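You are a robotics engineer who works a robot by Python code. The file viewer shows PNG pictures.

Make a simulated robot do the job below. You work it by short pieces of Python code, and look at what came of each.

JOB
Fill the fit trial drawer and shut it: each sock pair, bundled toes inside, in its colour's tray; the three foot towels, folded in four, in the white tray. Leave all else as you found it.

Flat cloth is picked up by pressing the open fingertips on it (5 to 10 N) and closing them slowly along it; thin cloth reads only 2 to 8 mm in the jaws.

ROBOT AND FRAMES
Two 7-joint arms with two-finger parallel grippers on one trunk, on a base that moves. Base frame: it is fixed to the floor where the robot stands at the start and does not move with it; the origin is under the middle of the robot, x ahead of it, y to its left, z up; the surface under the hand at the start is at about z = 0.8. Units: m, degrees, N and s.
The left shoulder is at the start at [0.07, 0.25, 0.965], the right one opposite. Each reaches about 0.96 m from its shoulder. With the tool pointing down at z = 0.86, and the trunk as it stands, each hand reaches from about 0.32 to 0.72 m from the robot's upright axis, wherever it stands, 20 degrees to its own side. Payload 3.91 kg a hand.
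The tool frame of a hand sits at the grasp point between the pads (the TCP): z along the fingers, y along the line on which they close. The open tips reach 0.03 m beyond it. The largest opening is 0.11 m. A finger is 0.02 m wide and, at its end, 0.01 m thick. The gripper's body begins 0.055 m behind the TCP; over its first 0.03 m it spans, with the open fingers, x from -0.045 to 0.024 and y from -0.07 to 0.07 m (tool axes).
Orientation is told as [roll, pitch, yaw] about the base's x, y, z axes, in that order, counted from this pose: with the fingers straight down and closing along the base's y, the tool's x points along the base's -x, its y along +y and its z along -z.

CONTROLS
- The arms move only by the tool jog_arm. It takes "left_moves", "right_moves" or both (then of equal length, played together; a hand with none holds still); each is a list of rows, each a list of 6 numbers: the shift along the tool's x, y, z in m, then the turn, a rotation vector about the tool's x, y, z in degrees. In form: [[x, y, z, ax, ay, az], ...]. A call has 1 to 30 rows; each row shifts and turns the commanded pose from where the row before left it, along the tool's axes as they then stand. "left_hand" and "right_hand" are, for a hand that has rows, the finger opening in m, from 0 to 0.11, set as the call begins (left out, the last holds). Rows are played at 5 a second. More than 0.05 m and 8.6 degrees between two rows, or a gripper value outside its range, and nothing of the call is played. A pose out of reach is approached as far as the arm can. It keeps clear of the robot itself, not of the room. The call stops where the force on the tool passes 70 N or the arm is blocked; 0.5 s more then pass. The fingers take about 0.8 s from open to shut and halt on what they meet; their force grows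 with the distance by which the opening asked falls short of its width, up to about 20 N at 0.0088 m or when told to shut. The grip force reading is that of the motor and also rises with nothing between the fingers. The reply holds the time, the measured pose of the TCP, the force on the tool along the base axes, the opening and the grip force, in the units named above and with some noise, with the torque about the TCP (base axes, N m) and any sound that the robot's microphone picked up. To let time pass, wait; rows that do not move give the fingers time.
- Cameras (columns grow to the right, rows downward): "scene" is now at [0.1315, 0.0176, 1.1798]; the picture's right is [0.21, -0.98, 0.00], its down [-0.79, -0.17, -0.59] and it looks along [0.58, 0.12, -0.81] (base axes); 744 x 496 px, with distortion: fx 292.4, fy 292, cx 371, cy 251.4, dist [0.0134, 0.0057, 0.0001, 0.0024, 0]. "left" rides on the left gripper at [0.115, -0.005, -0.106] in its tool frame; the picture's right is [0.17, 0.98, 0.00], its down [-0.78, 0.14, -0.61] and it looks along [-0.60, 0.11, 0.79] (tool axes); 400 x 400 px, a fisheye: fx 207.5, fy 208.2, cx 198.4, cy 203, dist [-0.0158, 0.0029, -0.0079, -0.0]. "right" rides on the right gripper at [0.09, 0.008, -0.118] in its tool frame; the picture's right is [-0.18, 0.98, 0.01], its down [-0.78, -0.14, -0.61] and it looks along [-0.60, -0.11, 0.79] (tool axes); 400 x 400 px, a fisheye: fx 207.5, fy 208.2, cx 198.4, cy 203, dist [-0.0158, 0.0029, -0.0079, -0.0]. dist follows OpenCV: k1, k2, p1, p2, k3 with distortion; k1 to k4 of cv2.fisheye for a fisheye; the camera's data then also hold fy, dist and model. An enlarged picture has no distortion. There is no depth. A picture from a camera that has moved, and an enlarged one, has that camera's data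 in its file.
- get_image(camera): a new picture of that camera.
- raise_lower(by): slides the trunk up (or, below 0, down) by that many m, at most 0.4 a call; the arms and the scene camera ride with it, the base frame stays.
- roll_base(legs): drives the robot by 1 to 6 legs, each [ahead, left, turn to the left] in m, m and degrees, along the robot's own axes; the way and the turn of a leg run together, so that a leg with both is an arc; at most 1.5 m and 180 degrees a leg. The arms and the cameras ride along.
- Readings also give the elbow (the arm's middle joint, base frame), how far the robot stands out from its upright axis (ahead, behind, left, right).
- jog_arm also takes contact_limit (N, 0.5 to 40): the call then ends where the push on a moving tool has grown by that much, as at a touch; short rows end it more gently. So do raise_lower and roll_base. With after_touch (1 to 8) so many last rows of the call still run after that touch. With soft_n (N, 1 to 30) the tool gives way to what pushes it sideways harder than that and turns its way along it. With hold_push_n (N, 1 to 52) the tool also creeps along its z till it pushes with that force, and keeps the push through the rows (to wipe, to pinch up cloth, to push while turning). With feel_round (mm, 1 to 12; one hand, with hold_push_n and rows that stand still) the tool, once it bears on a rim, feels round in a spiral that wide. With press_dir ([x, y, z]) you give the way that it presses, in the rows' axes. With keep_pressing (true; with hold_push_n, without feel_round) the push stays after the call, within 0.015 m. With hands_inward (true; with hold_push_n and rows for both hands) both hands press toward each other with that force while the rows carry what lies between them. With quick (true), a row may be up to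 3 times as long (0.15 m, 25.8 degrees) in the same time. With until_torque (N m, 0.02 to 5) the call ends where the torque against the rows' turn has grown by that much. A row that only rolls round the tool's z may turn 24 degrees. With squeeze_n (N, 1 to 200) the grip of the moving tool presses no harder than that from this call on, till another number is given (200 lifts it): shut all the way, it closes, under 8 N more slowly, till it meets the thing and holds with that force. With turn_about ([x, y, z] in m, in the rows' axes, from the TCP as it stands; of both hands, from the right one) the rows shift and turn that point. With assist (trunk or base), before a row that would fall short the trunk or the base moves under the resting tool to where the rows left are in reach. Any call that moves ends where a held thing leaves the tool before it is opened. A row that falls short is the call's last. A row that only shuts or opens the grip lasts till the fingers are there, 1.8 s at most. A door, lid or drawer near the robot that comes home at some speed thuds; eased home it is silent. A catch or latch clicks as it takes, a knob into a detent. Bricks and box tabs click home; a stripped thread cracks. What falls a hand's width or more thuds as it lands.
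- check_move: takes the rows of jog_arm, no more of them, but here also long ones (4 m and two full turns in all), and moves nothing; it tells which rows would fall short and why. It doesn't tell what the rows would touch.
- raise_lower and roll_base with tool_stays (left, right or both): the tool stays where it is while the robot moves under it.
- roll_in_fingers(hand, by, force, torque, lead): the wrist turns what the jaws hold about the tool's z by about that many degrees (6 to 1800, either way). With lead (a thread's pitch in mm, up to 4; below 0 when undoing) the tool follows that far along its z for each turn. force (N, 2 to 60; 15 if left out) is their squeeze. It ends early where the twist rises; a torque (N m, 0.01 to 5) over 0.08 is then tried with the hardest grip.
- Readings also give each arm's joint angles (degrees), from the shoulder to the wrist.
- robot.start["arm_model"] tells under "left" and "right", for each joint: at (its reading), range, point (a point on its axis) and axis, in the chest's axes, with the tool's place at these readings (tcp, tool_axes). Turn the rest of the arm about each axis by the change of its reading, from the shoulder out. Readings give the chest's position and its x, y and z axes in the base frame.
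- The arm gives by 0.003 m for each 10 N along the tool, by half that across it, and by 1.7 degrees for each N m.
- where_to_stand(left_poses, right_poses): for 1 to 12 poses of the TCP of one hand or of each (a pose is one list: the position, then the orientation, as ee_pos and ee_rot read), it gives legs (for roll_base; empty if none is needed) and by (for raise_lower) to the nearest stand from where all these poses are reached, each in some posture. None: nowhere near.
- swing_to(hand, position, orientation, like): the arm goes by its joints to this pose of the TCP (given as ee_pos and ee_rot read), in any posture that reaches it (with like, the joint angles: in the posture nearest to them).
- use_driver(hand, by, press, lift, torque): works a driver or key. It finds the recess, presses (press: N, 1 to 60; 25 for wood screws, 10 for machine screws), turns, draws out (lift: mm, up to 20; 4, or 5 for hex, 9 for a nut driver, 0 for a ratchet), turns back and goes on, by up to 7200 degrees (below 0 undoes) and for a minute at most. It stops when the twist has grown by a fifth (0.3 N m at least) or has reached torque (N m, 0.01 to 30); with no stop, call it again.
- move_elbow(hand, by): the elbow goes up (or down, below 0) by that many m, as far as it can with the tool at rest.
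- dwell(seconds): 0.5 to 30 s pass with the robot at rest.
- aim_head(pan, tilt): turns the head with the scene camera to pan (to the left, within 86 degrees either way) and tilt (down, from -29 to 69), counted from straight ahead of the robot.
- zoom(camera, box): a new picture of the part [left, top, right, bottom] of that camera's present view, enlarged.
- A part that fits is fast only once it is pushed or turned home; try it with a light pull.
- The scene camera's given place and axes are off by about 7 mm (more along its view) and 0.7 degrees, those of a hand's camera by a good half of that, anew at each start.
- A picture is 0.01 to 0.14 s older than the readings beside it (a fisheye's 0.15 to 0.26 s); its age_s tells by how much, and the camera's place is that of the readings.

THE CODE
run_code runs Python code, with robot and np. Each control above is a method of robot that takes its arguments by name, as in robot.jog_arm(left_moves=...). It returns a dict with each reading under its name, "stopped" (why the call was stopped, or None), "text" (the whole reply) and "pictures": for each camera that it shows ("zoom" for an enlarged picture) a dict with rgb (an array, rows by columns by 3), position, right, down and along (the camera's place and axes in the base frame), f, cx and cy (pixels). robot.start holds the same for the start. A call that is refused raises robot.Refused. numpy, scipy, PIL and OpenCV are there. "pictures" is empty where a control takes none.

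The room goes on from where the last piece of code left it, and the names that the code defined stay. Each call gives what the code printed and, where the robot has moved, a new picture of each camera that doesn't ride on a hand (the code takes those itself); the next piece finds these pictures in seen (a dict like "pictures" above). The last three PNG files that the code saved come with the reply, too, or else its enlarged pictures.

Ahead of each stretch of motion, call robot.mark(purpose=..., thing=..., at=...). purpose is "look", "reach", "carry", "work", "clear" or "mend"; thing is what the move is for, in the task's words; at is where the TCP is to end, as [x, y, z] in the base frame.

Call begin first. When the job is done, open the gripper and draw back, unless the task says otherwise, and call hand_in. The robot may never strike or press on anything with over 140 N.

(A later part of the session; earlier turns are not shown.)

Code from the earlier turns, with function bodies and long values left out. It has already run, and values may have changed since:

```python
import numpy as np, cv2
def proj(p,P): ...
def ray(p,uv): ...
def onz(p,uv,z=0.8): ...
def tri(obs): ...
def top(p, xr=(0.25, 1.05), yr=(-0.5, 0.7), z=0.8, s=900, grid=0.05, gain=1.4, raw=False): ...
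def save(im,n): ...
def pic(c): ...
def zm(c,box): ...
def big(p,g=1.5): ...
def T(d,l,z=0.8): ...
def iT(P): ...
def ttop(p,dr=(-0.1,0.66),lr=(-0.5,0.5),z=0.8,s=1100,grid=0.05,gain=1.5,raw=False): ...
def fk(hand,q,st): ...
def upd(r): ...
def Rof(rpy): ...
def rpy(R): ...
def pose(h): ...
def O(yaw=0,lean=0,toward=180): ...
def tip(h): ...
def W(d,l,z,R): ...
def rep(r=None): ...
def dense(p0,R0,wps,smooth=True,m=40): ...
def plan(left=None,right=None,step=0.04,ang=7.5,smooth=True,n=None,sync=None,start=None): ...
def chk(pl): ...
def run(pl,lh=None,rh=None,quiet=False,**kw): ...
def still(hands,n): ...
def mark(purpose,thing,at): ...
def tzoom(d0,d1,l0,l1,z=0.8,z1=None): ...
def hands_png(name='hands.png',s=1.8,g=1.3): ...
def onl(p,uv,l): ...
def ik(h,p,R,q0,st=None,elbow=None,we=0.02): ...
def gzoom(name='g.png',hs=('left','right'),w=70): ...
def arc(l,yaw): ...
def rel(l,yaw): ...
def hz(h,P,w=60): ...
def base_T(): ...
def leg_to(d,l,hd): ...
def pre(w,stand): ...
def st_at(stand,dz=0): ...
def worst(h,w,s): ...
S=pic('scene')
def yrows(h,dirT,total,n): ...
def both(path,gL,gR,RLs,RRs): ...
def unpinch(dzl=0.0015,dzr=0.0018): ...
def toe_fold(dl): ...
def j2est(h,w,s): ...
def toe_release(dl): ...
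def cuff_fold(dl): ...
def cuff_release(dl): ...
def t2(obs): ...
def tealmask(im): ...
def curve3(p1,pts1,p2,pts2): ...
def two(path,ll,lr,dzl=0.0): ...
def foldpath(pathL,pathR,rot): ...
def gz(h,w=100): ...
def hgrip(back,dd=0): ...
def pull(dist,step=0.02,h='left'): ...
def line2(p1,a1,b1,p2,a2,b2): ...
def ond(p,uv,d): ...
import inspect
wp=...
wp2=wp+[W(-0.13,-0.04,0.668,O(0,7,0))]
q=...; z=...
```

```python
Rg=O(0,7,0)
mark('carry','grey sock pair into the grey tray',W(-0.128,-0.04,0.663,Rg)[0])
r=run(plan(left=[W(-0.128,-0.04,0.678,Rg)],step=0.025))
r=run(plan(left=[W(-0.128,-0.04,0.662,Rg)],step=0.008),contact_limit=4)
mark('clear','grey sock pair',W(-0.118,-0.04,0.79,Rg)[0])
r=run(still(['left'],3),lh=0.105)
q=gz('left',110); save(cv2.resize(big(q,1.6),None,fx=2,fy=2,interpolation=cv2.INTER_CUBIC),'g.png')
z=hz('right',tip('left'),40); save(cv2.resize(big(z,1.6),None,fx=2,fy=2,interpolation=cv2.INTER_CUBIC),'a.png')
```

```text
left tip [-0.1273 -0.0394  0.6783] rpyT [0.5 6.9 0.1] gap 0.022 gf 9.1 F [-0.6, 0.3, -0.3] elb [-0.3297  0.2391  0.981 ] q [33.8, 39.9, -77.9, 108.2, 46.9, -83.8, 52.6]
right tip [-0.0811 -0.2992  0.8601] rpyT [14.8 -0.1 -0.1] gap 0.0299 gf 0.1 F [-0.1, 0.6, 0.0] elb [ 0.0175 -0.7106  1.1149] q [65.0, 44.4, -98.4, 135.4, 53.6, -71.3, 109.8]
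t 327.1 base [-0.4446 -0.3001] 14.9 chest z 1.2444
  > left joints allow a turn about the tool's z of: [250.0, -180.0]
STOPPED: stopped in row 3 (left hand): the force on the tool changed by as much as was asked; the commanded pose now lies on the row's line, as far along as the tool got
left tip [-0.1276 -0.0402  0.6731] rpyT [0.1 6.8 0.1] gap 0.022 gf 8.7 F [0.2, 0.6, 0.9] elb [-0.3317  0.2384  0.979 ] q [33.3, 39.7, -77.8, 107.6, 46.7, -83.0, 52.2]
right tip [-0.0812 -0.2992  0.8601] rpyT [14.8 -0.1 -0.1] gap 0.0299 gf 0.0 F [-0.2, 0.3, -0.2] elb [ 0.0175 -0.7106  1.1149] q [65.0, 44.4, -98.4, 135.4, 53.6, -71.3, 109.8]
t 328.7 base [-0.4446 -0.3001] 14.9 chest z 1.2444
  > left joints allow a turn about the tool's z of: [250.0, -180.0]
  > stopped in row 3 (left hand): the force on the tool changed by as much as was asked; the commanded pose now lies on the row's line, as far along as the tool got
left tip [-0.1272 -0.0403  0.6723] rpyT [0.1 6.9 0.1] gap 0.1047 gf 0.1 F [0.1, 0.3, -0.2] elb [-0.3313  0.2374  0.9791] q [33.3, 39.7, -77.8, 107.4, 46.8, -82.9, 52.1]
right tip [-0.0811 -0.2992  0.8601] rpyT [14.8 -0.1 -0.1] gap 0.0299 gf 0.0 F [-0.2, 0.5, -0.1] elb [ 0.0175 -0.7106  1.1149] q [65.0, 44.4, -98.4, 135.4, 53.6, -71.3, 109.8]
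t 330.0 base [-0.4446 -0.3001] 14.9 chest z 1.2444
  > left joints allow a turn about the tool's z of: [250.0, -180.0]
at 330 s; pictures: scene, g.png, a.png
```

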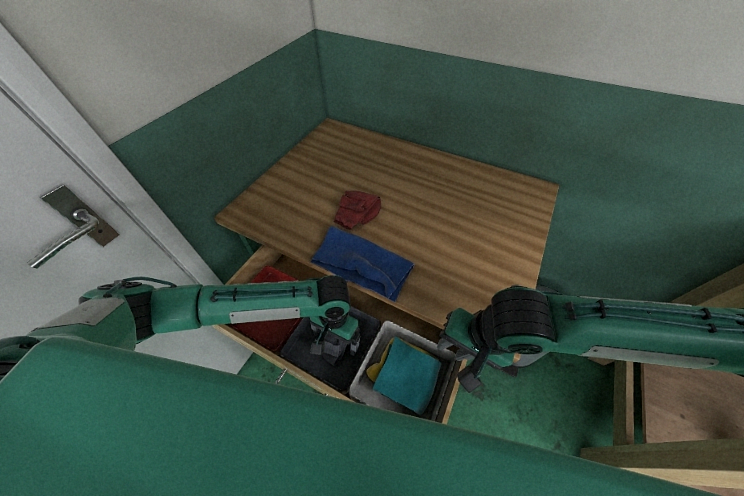

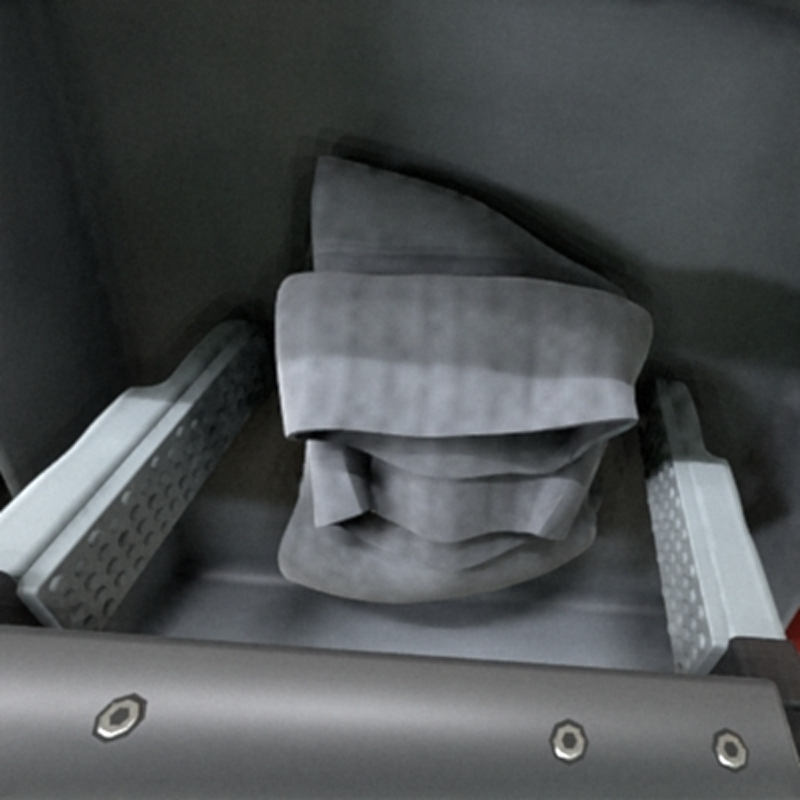

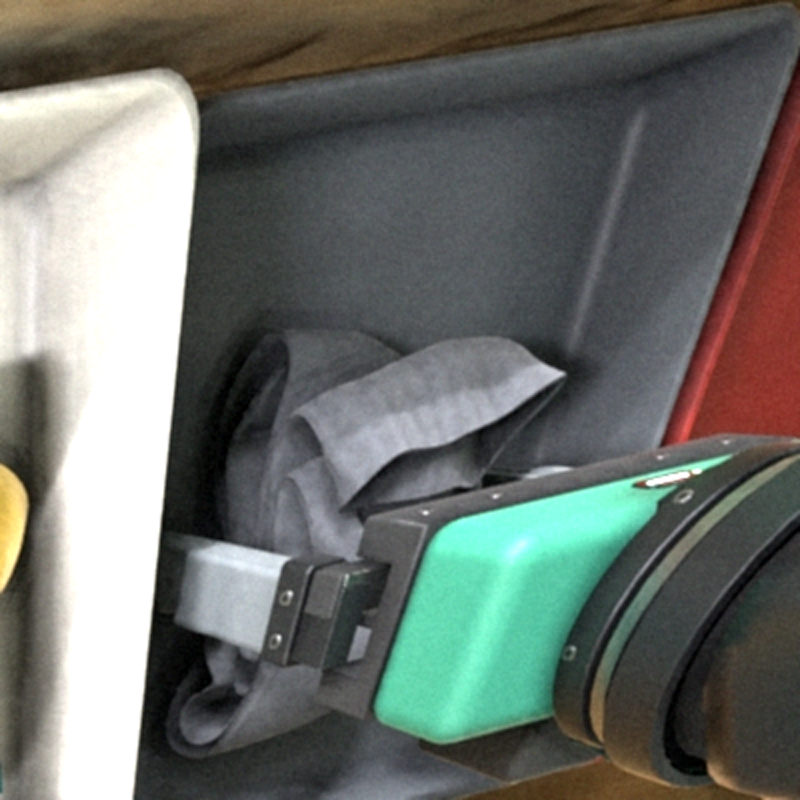

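```python
wp=[W(-0.122,-0.04,0.73,Rg),W(-0.113,-0.037,0.80,O(0,6,0)),W(-0.06,-0.015,0.875,O(0,4,0)),W(0.15,0.06,0.90,O(-3)),W(0.222,0.075,0.872,O(-5))]
pl=plan(left=wp,step=0.04)
if chk(pl):
    mark('reach','red sock pair',W(0.222,0.075,0.80,O(-5))[0])
    r=run(pl,lh=0.11)
    def foot(h,c,yaw,gap,zs,w=110,s=2.4,g=1.8):
        q=gz(h,w); im=cv2.resize(big(q,g),None,fx=s,fy=s,interpolation=cv2.INTER_CUBIC)
        a=np.radians(yaw);u=np.array([-np.sin(a),np.cos(a)]);v=np.array([np.cos(a),np.sin(a)])
        for zz,col in zs:
            for sg in(1,-1):
                pts=[np.array(c)+sg*u*(gap/2+k)+v*m for k,m in((0,-.01),(0,.01),(.01,.01),(.01,-.01))]
                uv=((proj(q,[T(p[0],p[1],zz) for p in pts])+0.5)*s-0.5).astype(np.int32); cv2.polylines(im,[uv],True,col,1)
        return q,im
    q,im=foot('left',(0.222,0.075-0.0013),-5,0.114,[(0.80,(0,255,0)),(0.83,(0,255,255))]); save(im,'g.png')
    z=zm('scene',[275,285,385,395]); save(big(z,2.0),'a.png')
```

```text
check 15 rows: every row is in reach
left tip [0.2226 0.0755 0.8719] rpyT [-0.2  0.3 -5.1] gap 0.1096 gf 0.0 F [0.3, 0.0, -0.3] elb [-0.1379  0.1725  1.097 ] q [65.7, 21.1, -65.0, 59.4, 62.9, -91.2, 12.9]
right tip [-0.0813 -0.2993  0.8602] rpyT [14.8 -0.1  0. ] gap 0.0299 gf 0.1 F [-0.1, 0.6, 0.1] elb [ 0.0173 -0.7107  1.1159] q [64.9, 44.4, -98.5, 135.5, 53.3, -71.4, 110.0]
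t 333.5 base [-0.4446 -0.3001] 14.9 chest z 1.2452
  > left joints allow a turn about the tool's z of: [180.0, -200.0]
at 333 s; pictures: scene, g.png, a.png
```

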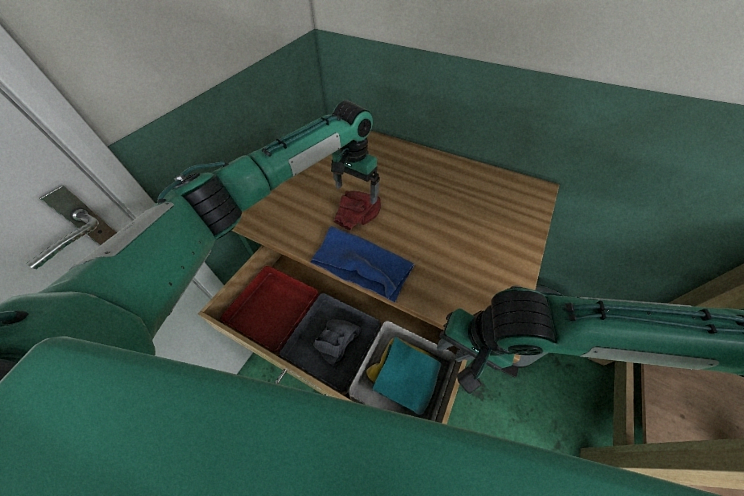

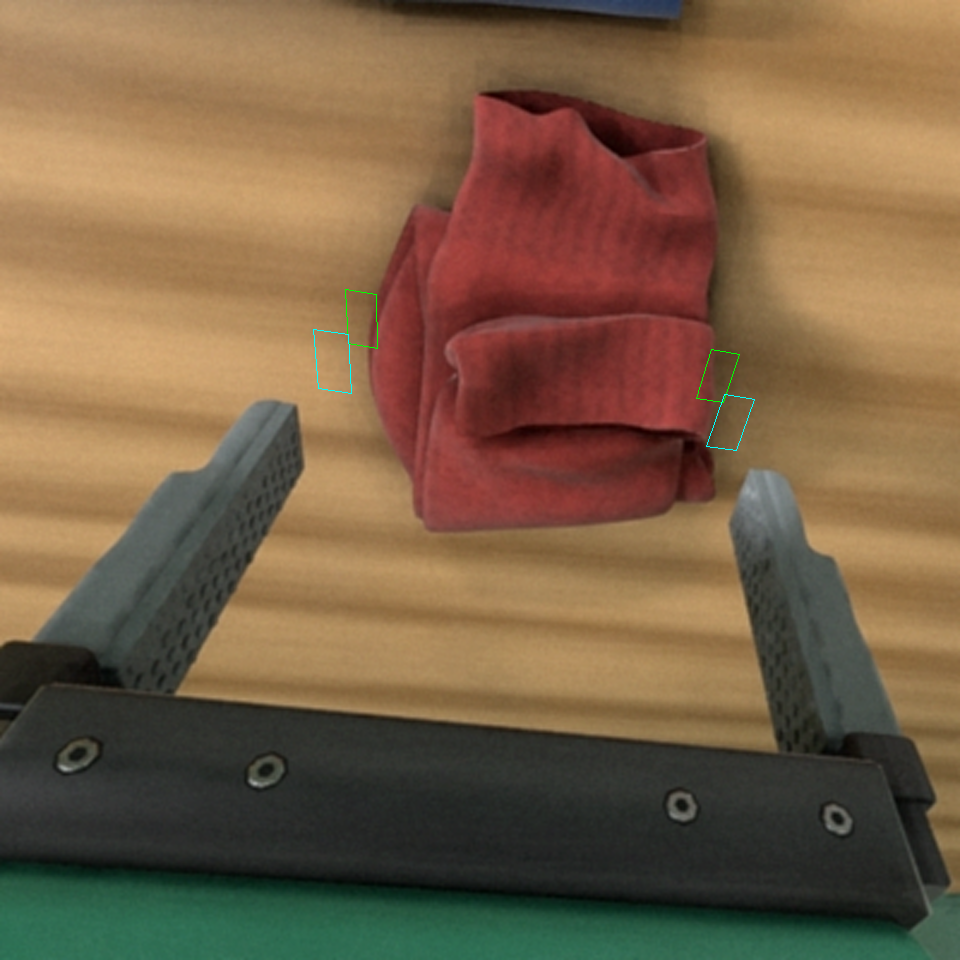

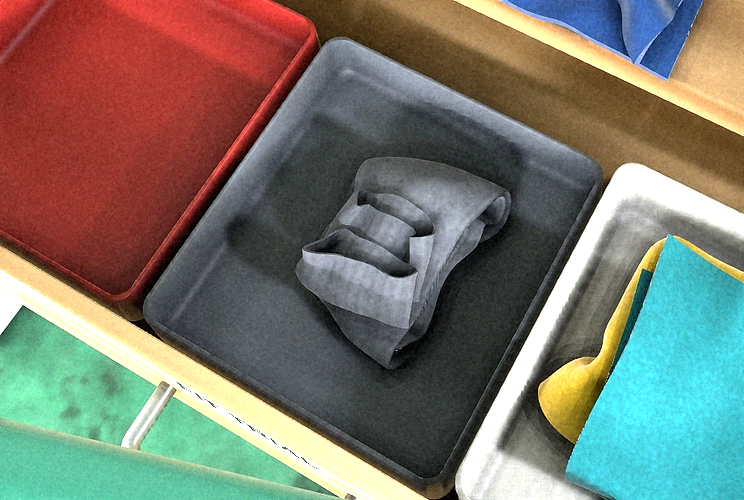

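```python
Rr=O(-5)
wp=[W(0.222,0.076,0.835,Rr),W(0.222,0.074,0.803,Rr)]
r=run(plan(left=wp,step=0.022),quiet=True)
r=run(still(['left'],4),hold_push_n=5)
q=gz('left',110); save(cv2.resize(big(q,1.8),None,fx=2,fy=2,interpolation=cv2.INTER_CUBIC),'g0.png')
if iT(tip('left'))[2]<0.804:
    r=run(still(['left'],6),lh=0.0,hold_push_n=4,squeeze_n=7.8)
q=gz('left',110); save(cv2.resize(big(q,1.8),None,fx=2,fy=2,interpolation=cv2.INTER_CUBIC),'g.png')
z=zm('scene',[305,160,420,250]); save(big(z,1.9),'a.png')
```

```text
left tip [0.2226 0.0736 0.8004] rpyT [-0.3 -0.3 -5.2] gap 0.1096 gf 0.1 F [-0.2, 0.6, 3.8] elb [-0.14    0.1557  1.0711] q [62.0, 18.8, -67.2, 53.3, 61.5, -83.6, 10.4]
right tip [-0.0812 -0.2995  0.86  ] rpyT [14.8 -0.1 -0.1] gap 0.0299 gf 0.0 F [-0.2, 0.6, 0.0] elb [ 0.0174 -0.7107  1.1149] q [64.9, 44.4, -98.4, 135.5, 53.5, -71.3, 109.9]
t 336.0 base [-0.4446 -0.3   ] 14.9 chest z 1.2446
  > left joints allow a turn about the tool's z of: [180.0, -170.0]
left tip [0.2229 0.0732 0.8007] rpyT [ 0.  -0.2 -5.1] gap 0.0238 gf 6.3 F [0.8, 0.2, 3.0] elb [-0.1395  0.1548  1.0711] q [61.9, 18.7, -67.0, 53.4, 61.0, -83.8, 10.6]
right tip [-0.081  -0.2997  0.8601] rpyT [14.8 -0.1 -0.1] gap 0.0299 gf 0.2 F [-0.1, 0.5, 0.1] elb [ 0.0174 -0.7107  1.1149] q [64.9, 44.4, -98.4, 135.5, 53.5, -71.4, 109.9]
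t 342.4 base [-0.4446 -0.3001] 14.9 chest z 1.2445
  > left joints allow a turn about the tool's z of: [180.0, -170.0]
at 343 s; pictures: scene, g0.png, g.png, a.png
```

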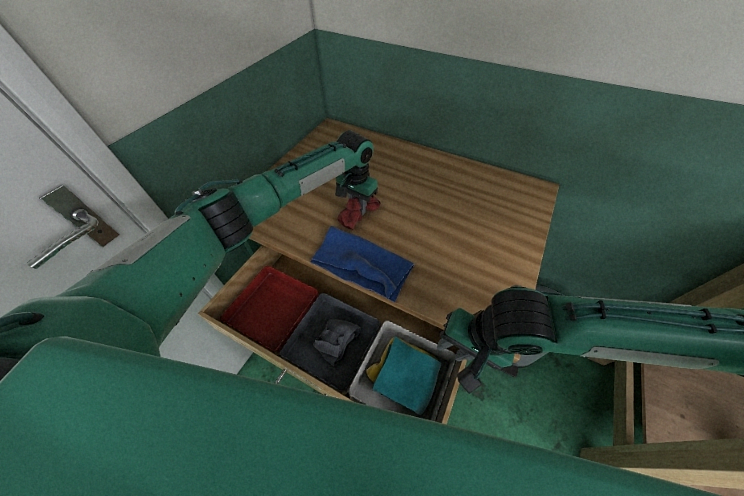

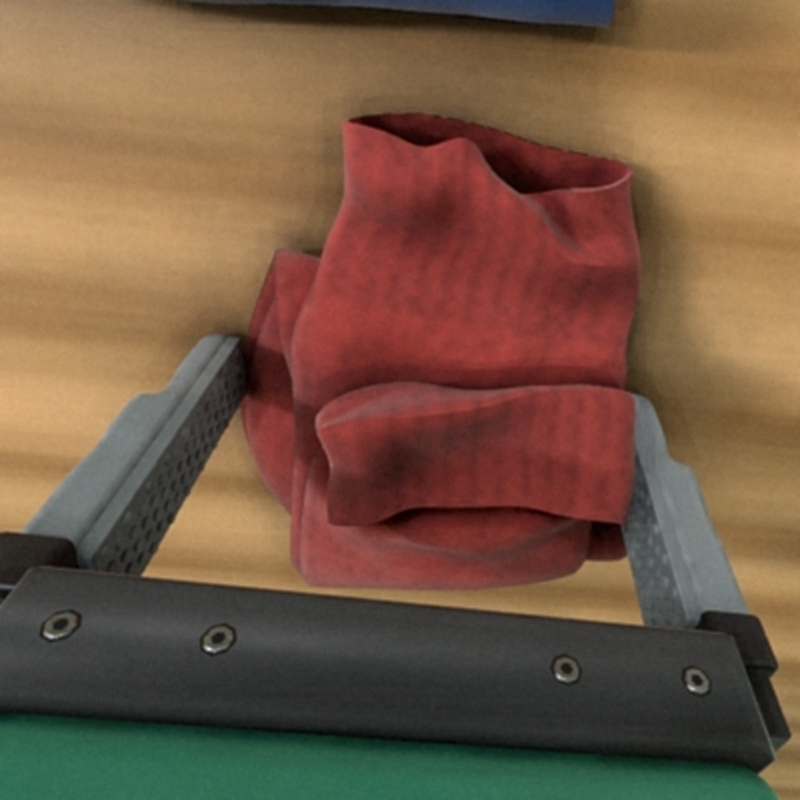

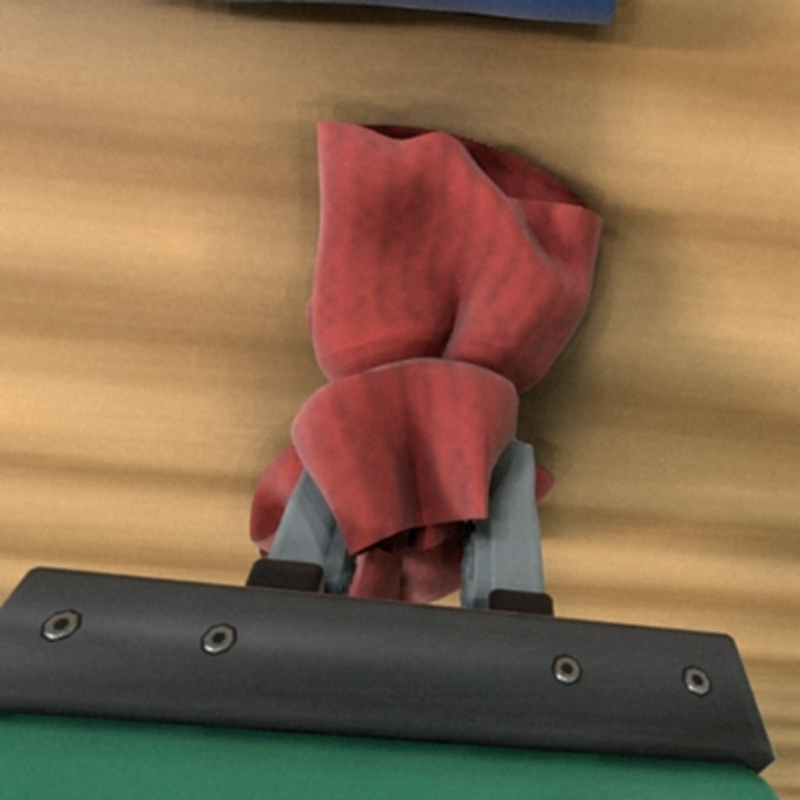

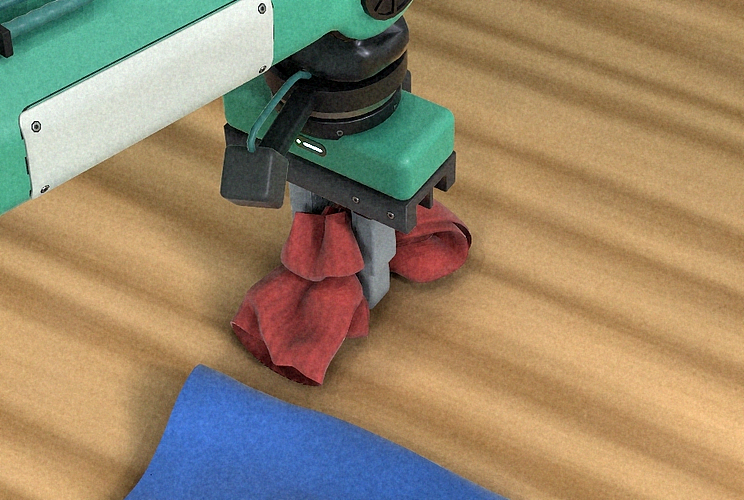

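```python
Rg=O(0,7,0)
wp=[W(0.219,0.076,0.85,O(-5)),W(0.17,0.09,0.895,O(-4)),W(-0.06,0.145,0.885,O(0,4,0)),W(-0.118,0.157,0.835,O(0,6,0)),W(-0.122,0.158,0.76,Rg)]
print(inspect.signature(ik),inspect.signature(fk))
if chk(plan(left=wp+[W(-0.122,0.158,0.68,Rg),W(-0.165,0.158,0.675,Rg)],step=0.035)):
    mark('carry','red sock pair to the red tray',W(-0.16,0.158,0.672,Rg)[0])
    pl=plan(left=wp,step=0.035); n=len(pl['left_moves']); print(n)
    r=run(pl,lh=0.0,squeeze_n=10)
    q=gz('left',120); save(cv2.resize(big(q,1.5),None,fx=2,fy=2,interpolation=cv2.INTER_CUBIC),'g.png')
    z=hz('right',tip('left'),35); save(cv2.resize(big(z,1.3),None,fx=2,fy=2,interpolation=cv2.INTER_CUBIC),'a.png')
```

```text
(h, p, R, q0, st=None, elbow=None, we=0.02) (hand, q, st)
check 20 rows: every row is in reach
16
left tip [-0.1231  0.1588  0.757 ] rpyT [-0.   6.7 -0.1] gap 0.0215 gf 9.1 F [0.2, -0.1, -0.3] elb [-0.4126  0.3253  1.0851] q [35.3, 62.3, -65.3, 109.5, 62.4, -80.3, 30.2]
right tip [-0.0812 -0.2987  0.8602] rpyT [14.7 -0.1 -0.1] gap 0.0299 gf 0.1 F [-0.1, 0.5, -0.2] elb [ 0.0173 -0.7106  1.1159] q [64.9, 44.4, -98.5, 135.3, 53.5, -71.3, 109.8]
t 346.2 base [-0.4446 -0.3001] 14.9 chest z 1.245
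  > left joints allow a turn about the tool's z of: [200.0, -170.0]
at 346 s; pictures: scene, g.png, a.png
```

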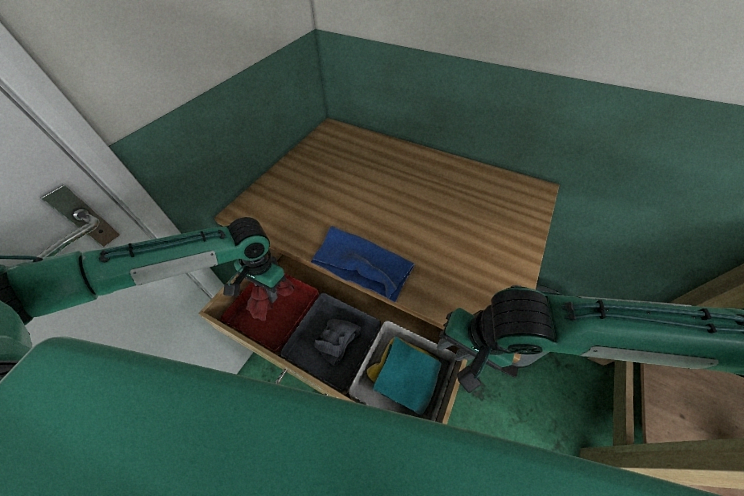

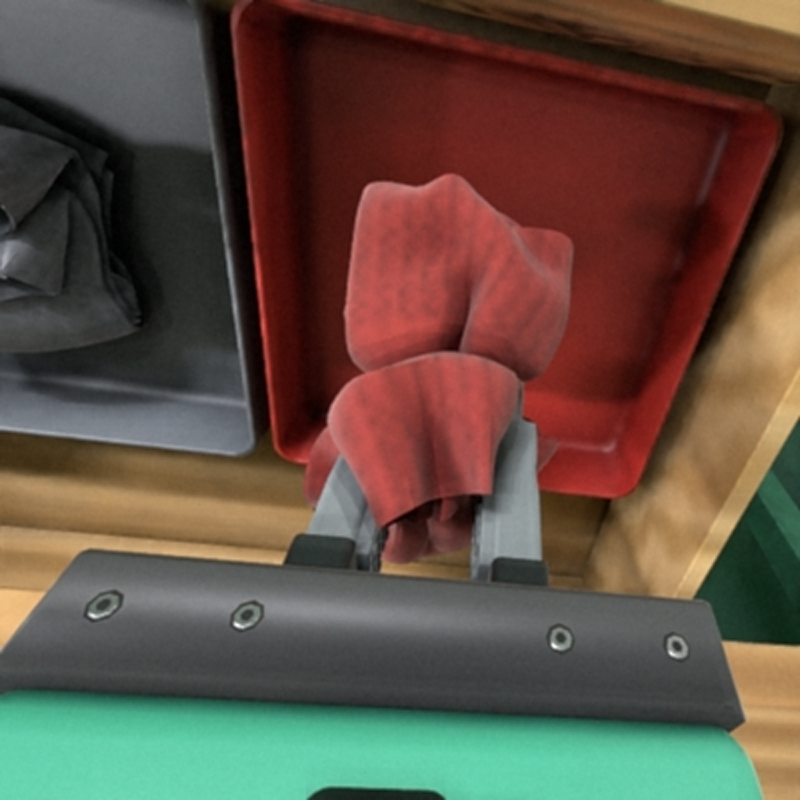

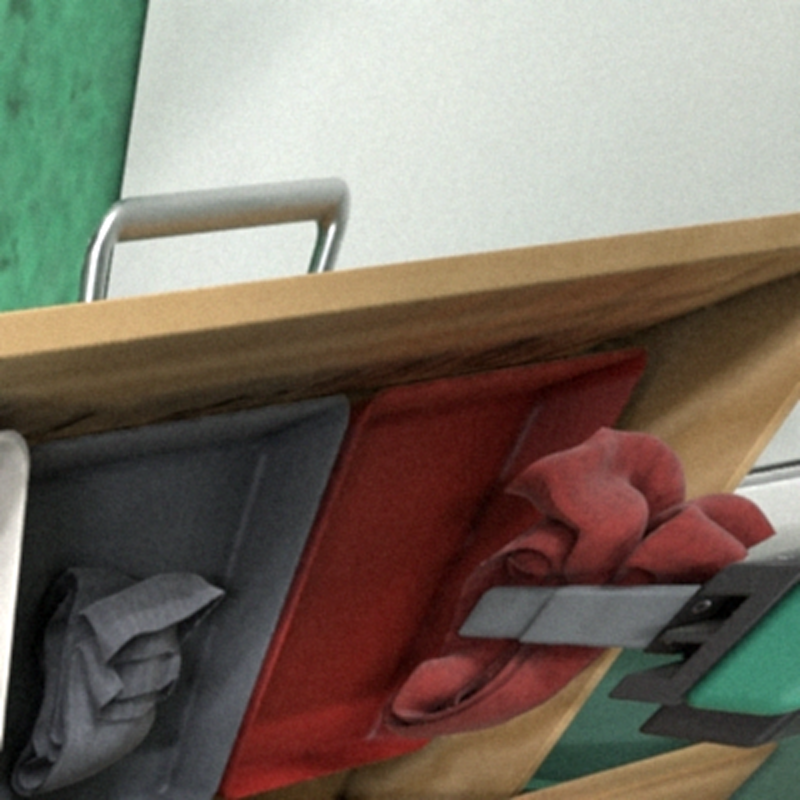

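```python
for a,b in(((368,187),(505,490)),((452,175),(607,428))):
    print(t2([(q,np.array(a)/2),(z,np.array(b)/2)]))
# tray rim corners
print('near-left rim',t2([(q,np.array((778,112))/2),(z,np.array((645,352))/2)]))
print('near-right rim',t2([(q,np.array((238,5))/2),(z,np.array((375,392))/2)]))
print('grey cuff top', iT(onl(z,[(222/2,592/2)],-0.005)[0]) if True else None)
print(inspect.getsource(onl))
S=zm('scene',[210,255,330,365]); save(big(S,1.6),'b.png')
```

```text
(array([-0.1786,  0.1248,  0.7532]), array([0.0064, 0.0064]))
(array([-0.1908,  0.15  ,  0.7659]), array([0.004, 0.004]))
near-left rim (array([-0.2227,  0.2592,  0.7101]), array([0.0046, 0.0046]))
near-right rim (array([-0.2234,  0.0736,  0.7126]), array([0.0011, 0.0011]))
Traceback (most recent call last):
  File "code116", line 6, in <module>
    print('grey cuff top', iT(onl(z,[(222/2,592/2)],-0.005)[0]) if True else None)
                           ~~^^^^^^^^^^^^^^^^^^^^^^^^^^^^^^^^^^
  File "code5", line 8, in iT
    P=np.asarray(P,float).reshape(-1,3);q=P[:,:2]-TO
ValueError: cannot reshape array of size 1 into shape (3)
at 346 s; pictures: none, as the robot has not moved
```

```python
R4=O(0,4,0)
mark('carry','red sock pair into the red tray',W(-0.17,0.16,0.678,R4)[0])
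r=run(plan(left=[W(-0.12,0.16,0.70,O(0,5,0)),W(-0.125,0.16,0.681,R4)],step=0.025),quiet=True)
r=run(plan(left=[W(-0.17,0.16,0.678,R4)],step=0.008),contact_limit=5)
q=gz('left',120); save(cv2.resize(big(q,1.5),None,fx=2,fy=2,interpolation=cv2.INTER_CUBIC),'g.png')
z=hz('right',tip('left'),30); save(cv2.resize(big(z,1.5),None,fx=2,fy=2,interpolation=cv2.INTER_CUBIC),'a.png')
```

```text
left tip [-0.1699  0.1599  0.6779] rpyT [-0.   4.1  0.1] gap 0.0215 gf 8.8 F [0.1, 0.0, -0.3] elb [-0.44    0.3213  1.073 ] q [27.1, 63.3, -69.4, 106.9, 54.2, -67.2, 31.8]
right tip [-0.0812 -0.2987  0.8601] rpyT [14.7 -0.1 -0.1] gap 0.0299 gf 0.1 F [-0.1, 0.0, 0.2] elb [ 0.0174 -0.7106  1.1149] q [65.0, 44.4, -98.4, 135.3, 53.6, -71.3, 109.8]
t 350.1 base [-0.4446 -0.3001] 14.9 chest z 1.2445
  > left joints allow a turn about the tool's z of: [210.0, -210.0]
at 350 s; pictures: scene, g.png, a.png
```

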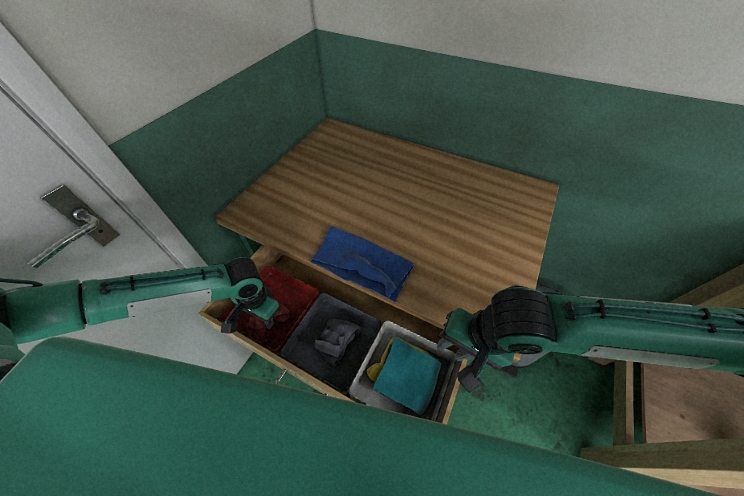

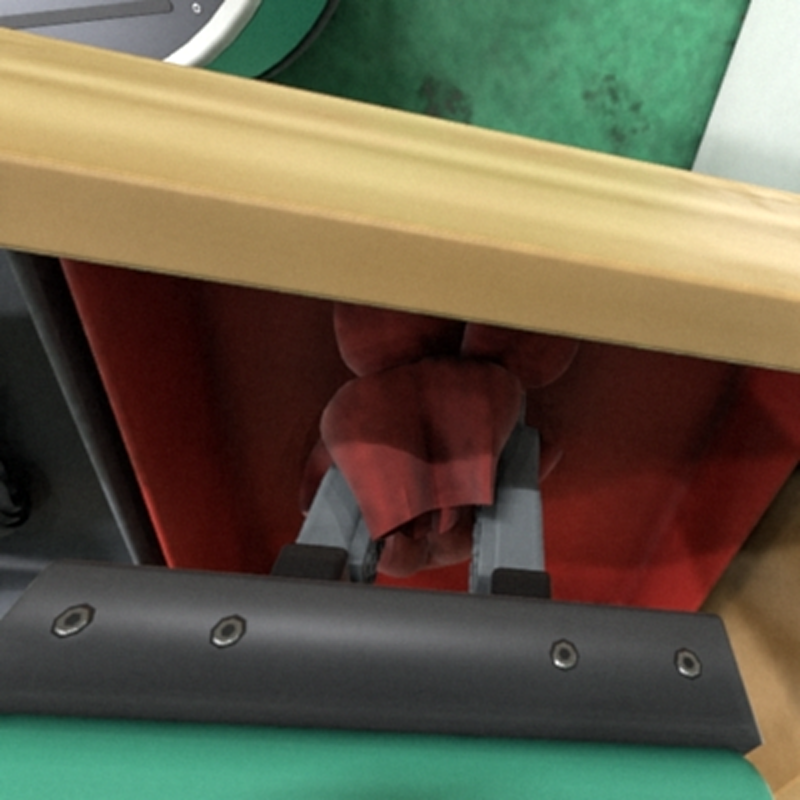

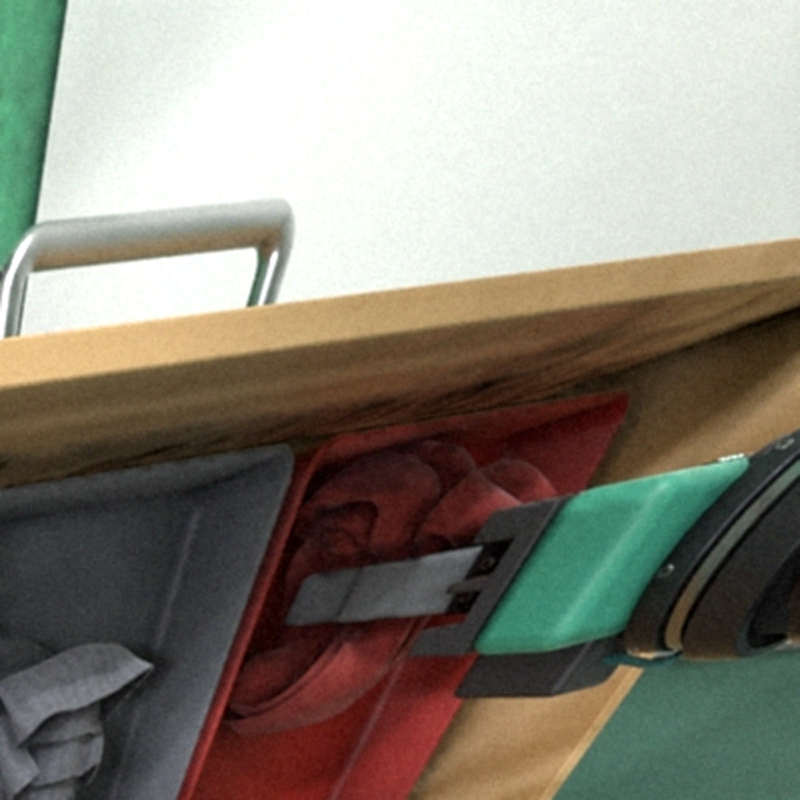

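```python
r=run(plan(left=[W(-0.174,0.16,0.669,R4)],step=0.005),contact_limit=3)
mark('clear','red sock pair',W(-0.16,0.16,0.80,R4)[0])
r=run(still(['left'],3),lh=0.105,quiet=True)
q=gz('left',120); save(cv2.resize(big(q,1.9),None,fx=2,fy=2,interpolation=cv2.INTER_CUBIC),'g.png')
z=hz('right',tip('left'),30); save(cv2.resize(big(z,1.7),None,fx=2,fy=2,interpolation=cv2.INTER_CUBIC),'a.png')
```

```text
STOPPED: stopped in row 2 (left hand): the force on the tool changed by as much as was asked; the commanded pose now lies on the row's line, as far along as the tool got
left tip [-0.1722  0.1606  0.6731] rpyT [-0.   4.1  0.1] gap 0.0215 gf 8.3 F [0.9, -0.8, 1.1] elb [-0.441  0.321  1.072] q [26.7, 63.2, -69.4, 106.5, 53.9, -66.6, 31.7]
right tip [-0.0811 -0.2988  0.8601] rpyT [14.7 -0.1 -0.1] gap 0.0299 gf 0.0 F [-0.3, 0.1, -0.1] elb [ 0.0174 -0.7106  1.1149] q [65.0, 44.4, -98.4, 135.3, 53.6, -71.3, 109.8]
t 351.4 base [-0.4446 -0.3001] 14.9 chest z 1.2445
  > left joints allow a turn about the tool's z of: [210.0, -210.0]
  > stopped in row 2 (left hand): the force on the tool changed by as much as was asked; the commanded pose now lies on the row's line, as far along as the tool got
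at 353 s; pictures: scene, g.png, a.png
```

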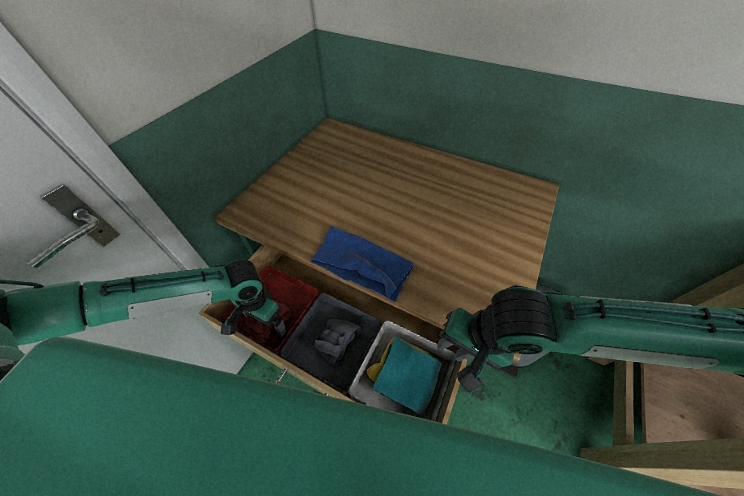

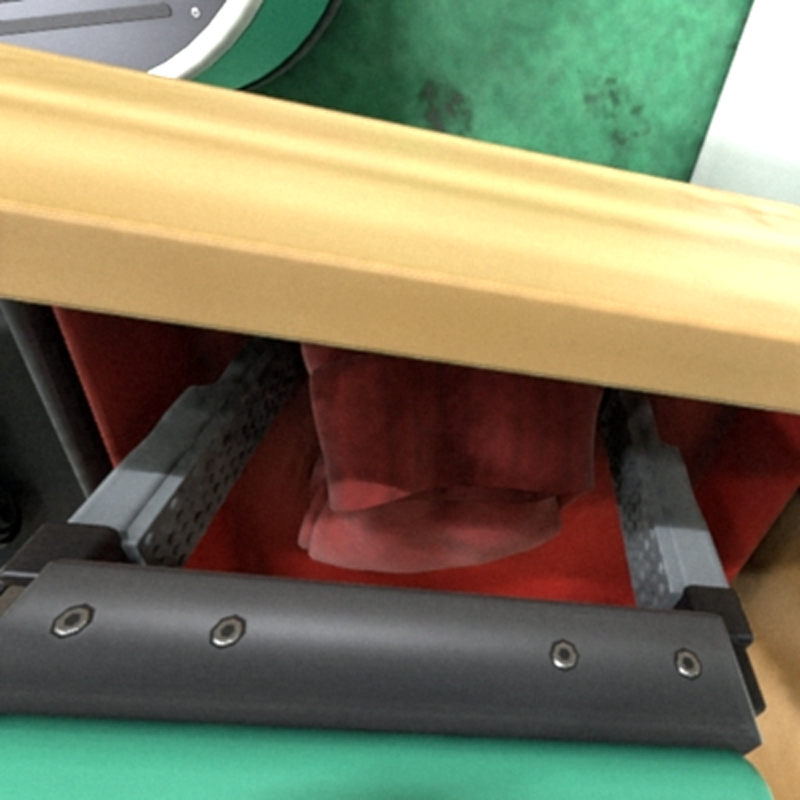

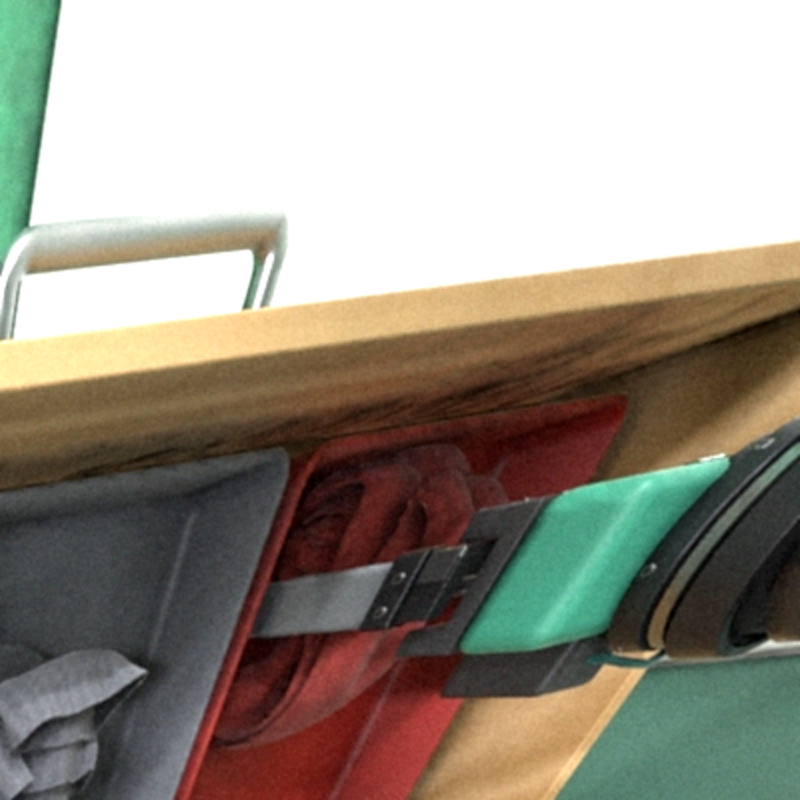

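```python
wp=[W(-0.168,0.16,0.735,R4),W(-0.155,0.155,0.785,R4),W(-0.13,0.14,0.82,O(0,3,0))]
r=run(plan(left=wp,step=0.035))
SL=hz('left',T(-0.15,0.06,0.69),130); save(cv2.resize(big(SL,1.7),None,fx=2.2,fy=2.2,interpolation=cv2.INTER_CUBIC),'g.png')
SR=hz('right',T(-0.15,0.05,0.69),50); save(cv2.resize(big(SR,1.7),None,fx=2.2,fy=2.2,interpolation=cv2.INTER_CUBIC),'a.png')
SS=zm('scene',[225,280,375,385]); save(big(SS,1.9),'b.png')
```

```text
left tip [-0.1305  0.1405  0.8207] rpyT [-0.2  3.   0.1] gap 0.1056 gf 0.1 F [0.0, -0.2, -0.1] elb [-0.4286  0.3363  1.1111] q [36.5, 66.7, -61.8, 120.1, 64.0, -83.0, 35.3]
right tip [-0.0811 -0.2986  0.8604] rpyT [14.7 -0.1  0. ] gap 0.0299 gf 0.0 F [-0.4, 0.1, 0.1] elb [ 0.0174 -0.7106  1.1149] q [65.0, 44.4, -98.4, 135.4, 53.6, -71.3, 109.8]
t 354.6 base [-0.4446 -0.3001] 14.9 chest z 1.2446
  > left joints allow a turn about the tool's z of: [210.0, -140.0]
at 355 s; pictures: scene, g.png, a.png, b.png
```

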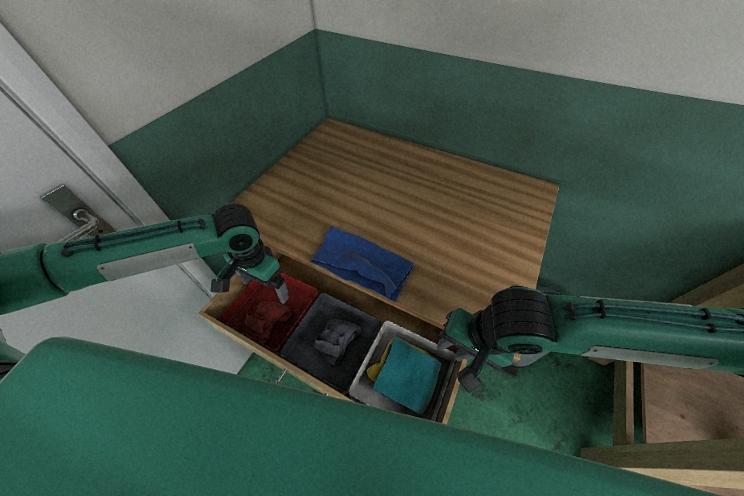

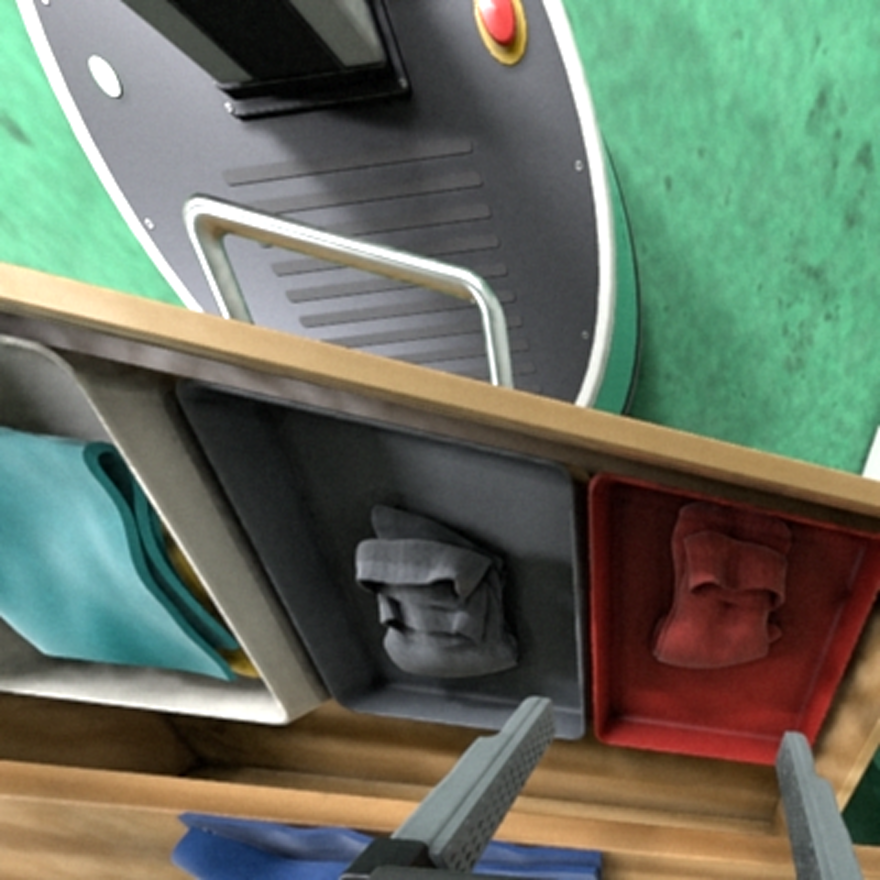

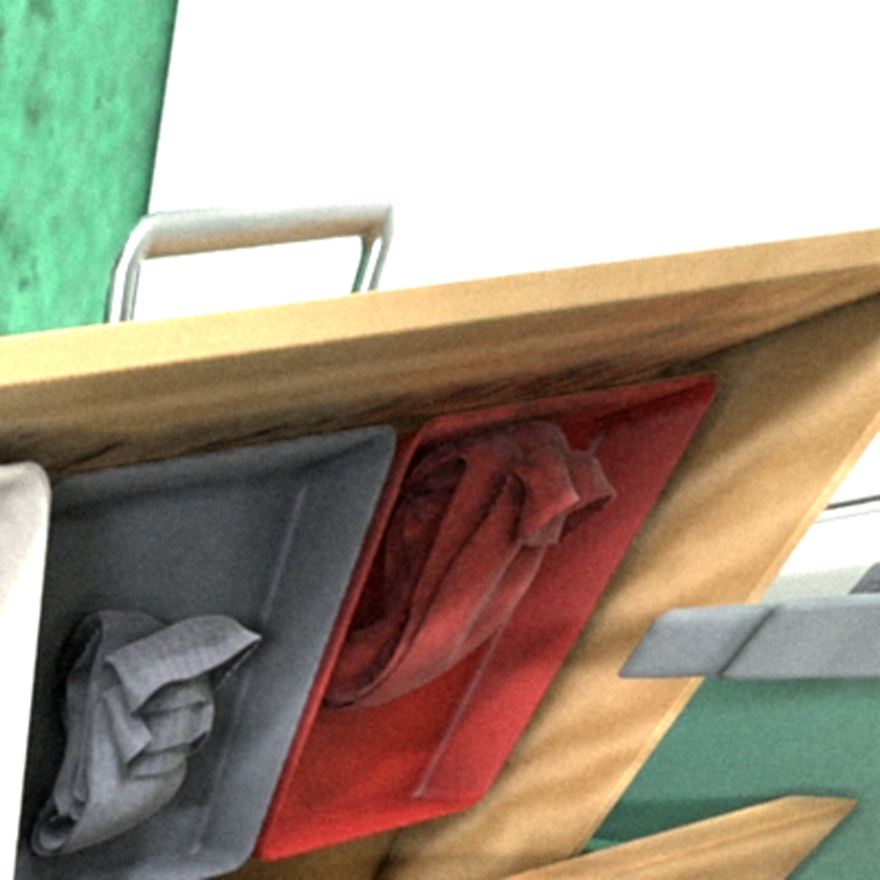

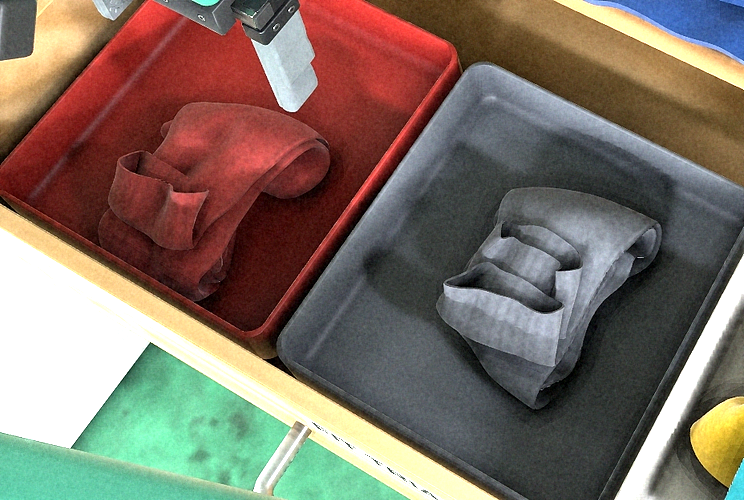

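```python
A=np.array
print('grey L',t2([(SS,(444,287)),(SR,A((261,636))/2.2)]))
print('grey R',t2([(SS,(562,308)),(SR,A((107,657))/2.2)]),t2([(SL,A((357,580))/2.2),(SR,A((107,657))/2.2)]))
print('red R',t2([(SS,(207,194)),(SR,A((578,497))/2.2)]),t2([(SL,A((688,590))/2.2),(SR,A((578,497))/2.2)]))
print('red L',t2([(SS,(119,158)),(SR,A((617,494))/2.2)]))
a=ttop(SS,(-0.25,-0.02),(-0.15,0.27),0.69,2400,0.02,1.9); save(a,'a.png')
z1=hz('left',T(-0.16,0.16,0.69),42); z2=hz('left',T(-0.125,-0.04,0.69),42)
save(np.hstack([cv2.resize(big(z,2.4),None,fx=1.8,fy=1.8,interpolation=cv2.INTER_CUBIC) for z in(z2,z1)]),'g.png')
ZB=tzoom(-0.02,0.14,-0.17,0.12,0.8); save(ttop(ZB,(-0.04,0.16),(-0.2,0.14),0.806,3000,0.02,1.7),'b.png')
```

```text
grey L (array([-0.159 , -0.0073,  0.7315]), array([0.0027, 0.0027]))
grey R (array([-0.1499, -0.0689,  0.7104]), array([0.0127, 0.0127])) (array([-0.1526, -0.0784,  0.717 ]), array([0.0094, 0.0094]))
red R (array([-0.1824,  0.1247,  0.7548]), array([0.0002, 0.0002])) (array([-0.1827,  0.1356,  0.7488]), array([0.0002, 0.0002]))
red L (array([-0.1821,  0.1959,  0.73  ]), array([0.0012, 0.0012]))
at 355 s; pictures: a.png, g.png, b.png
```

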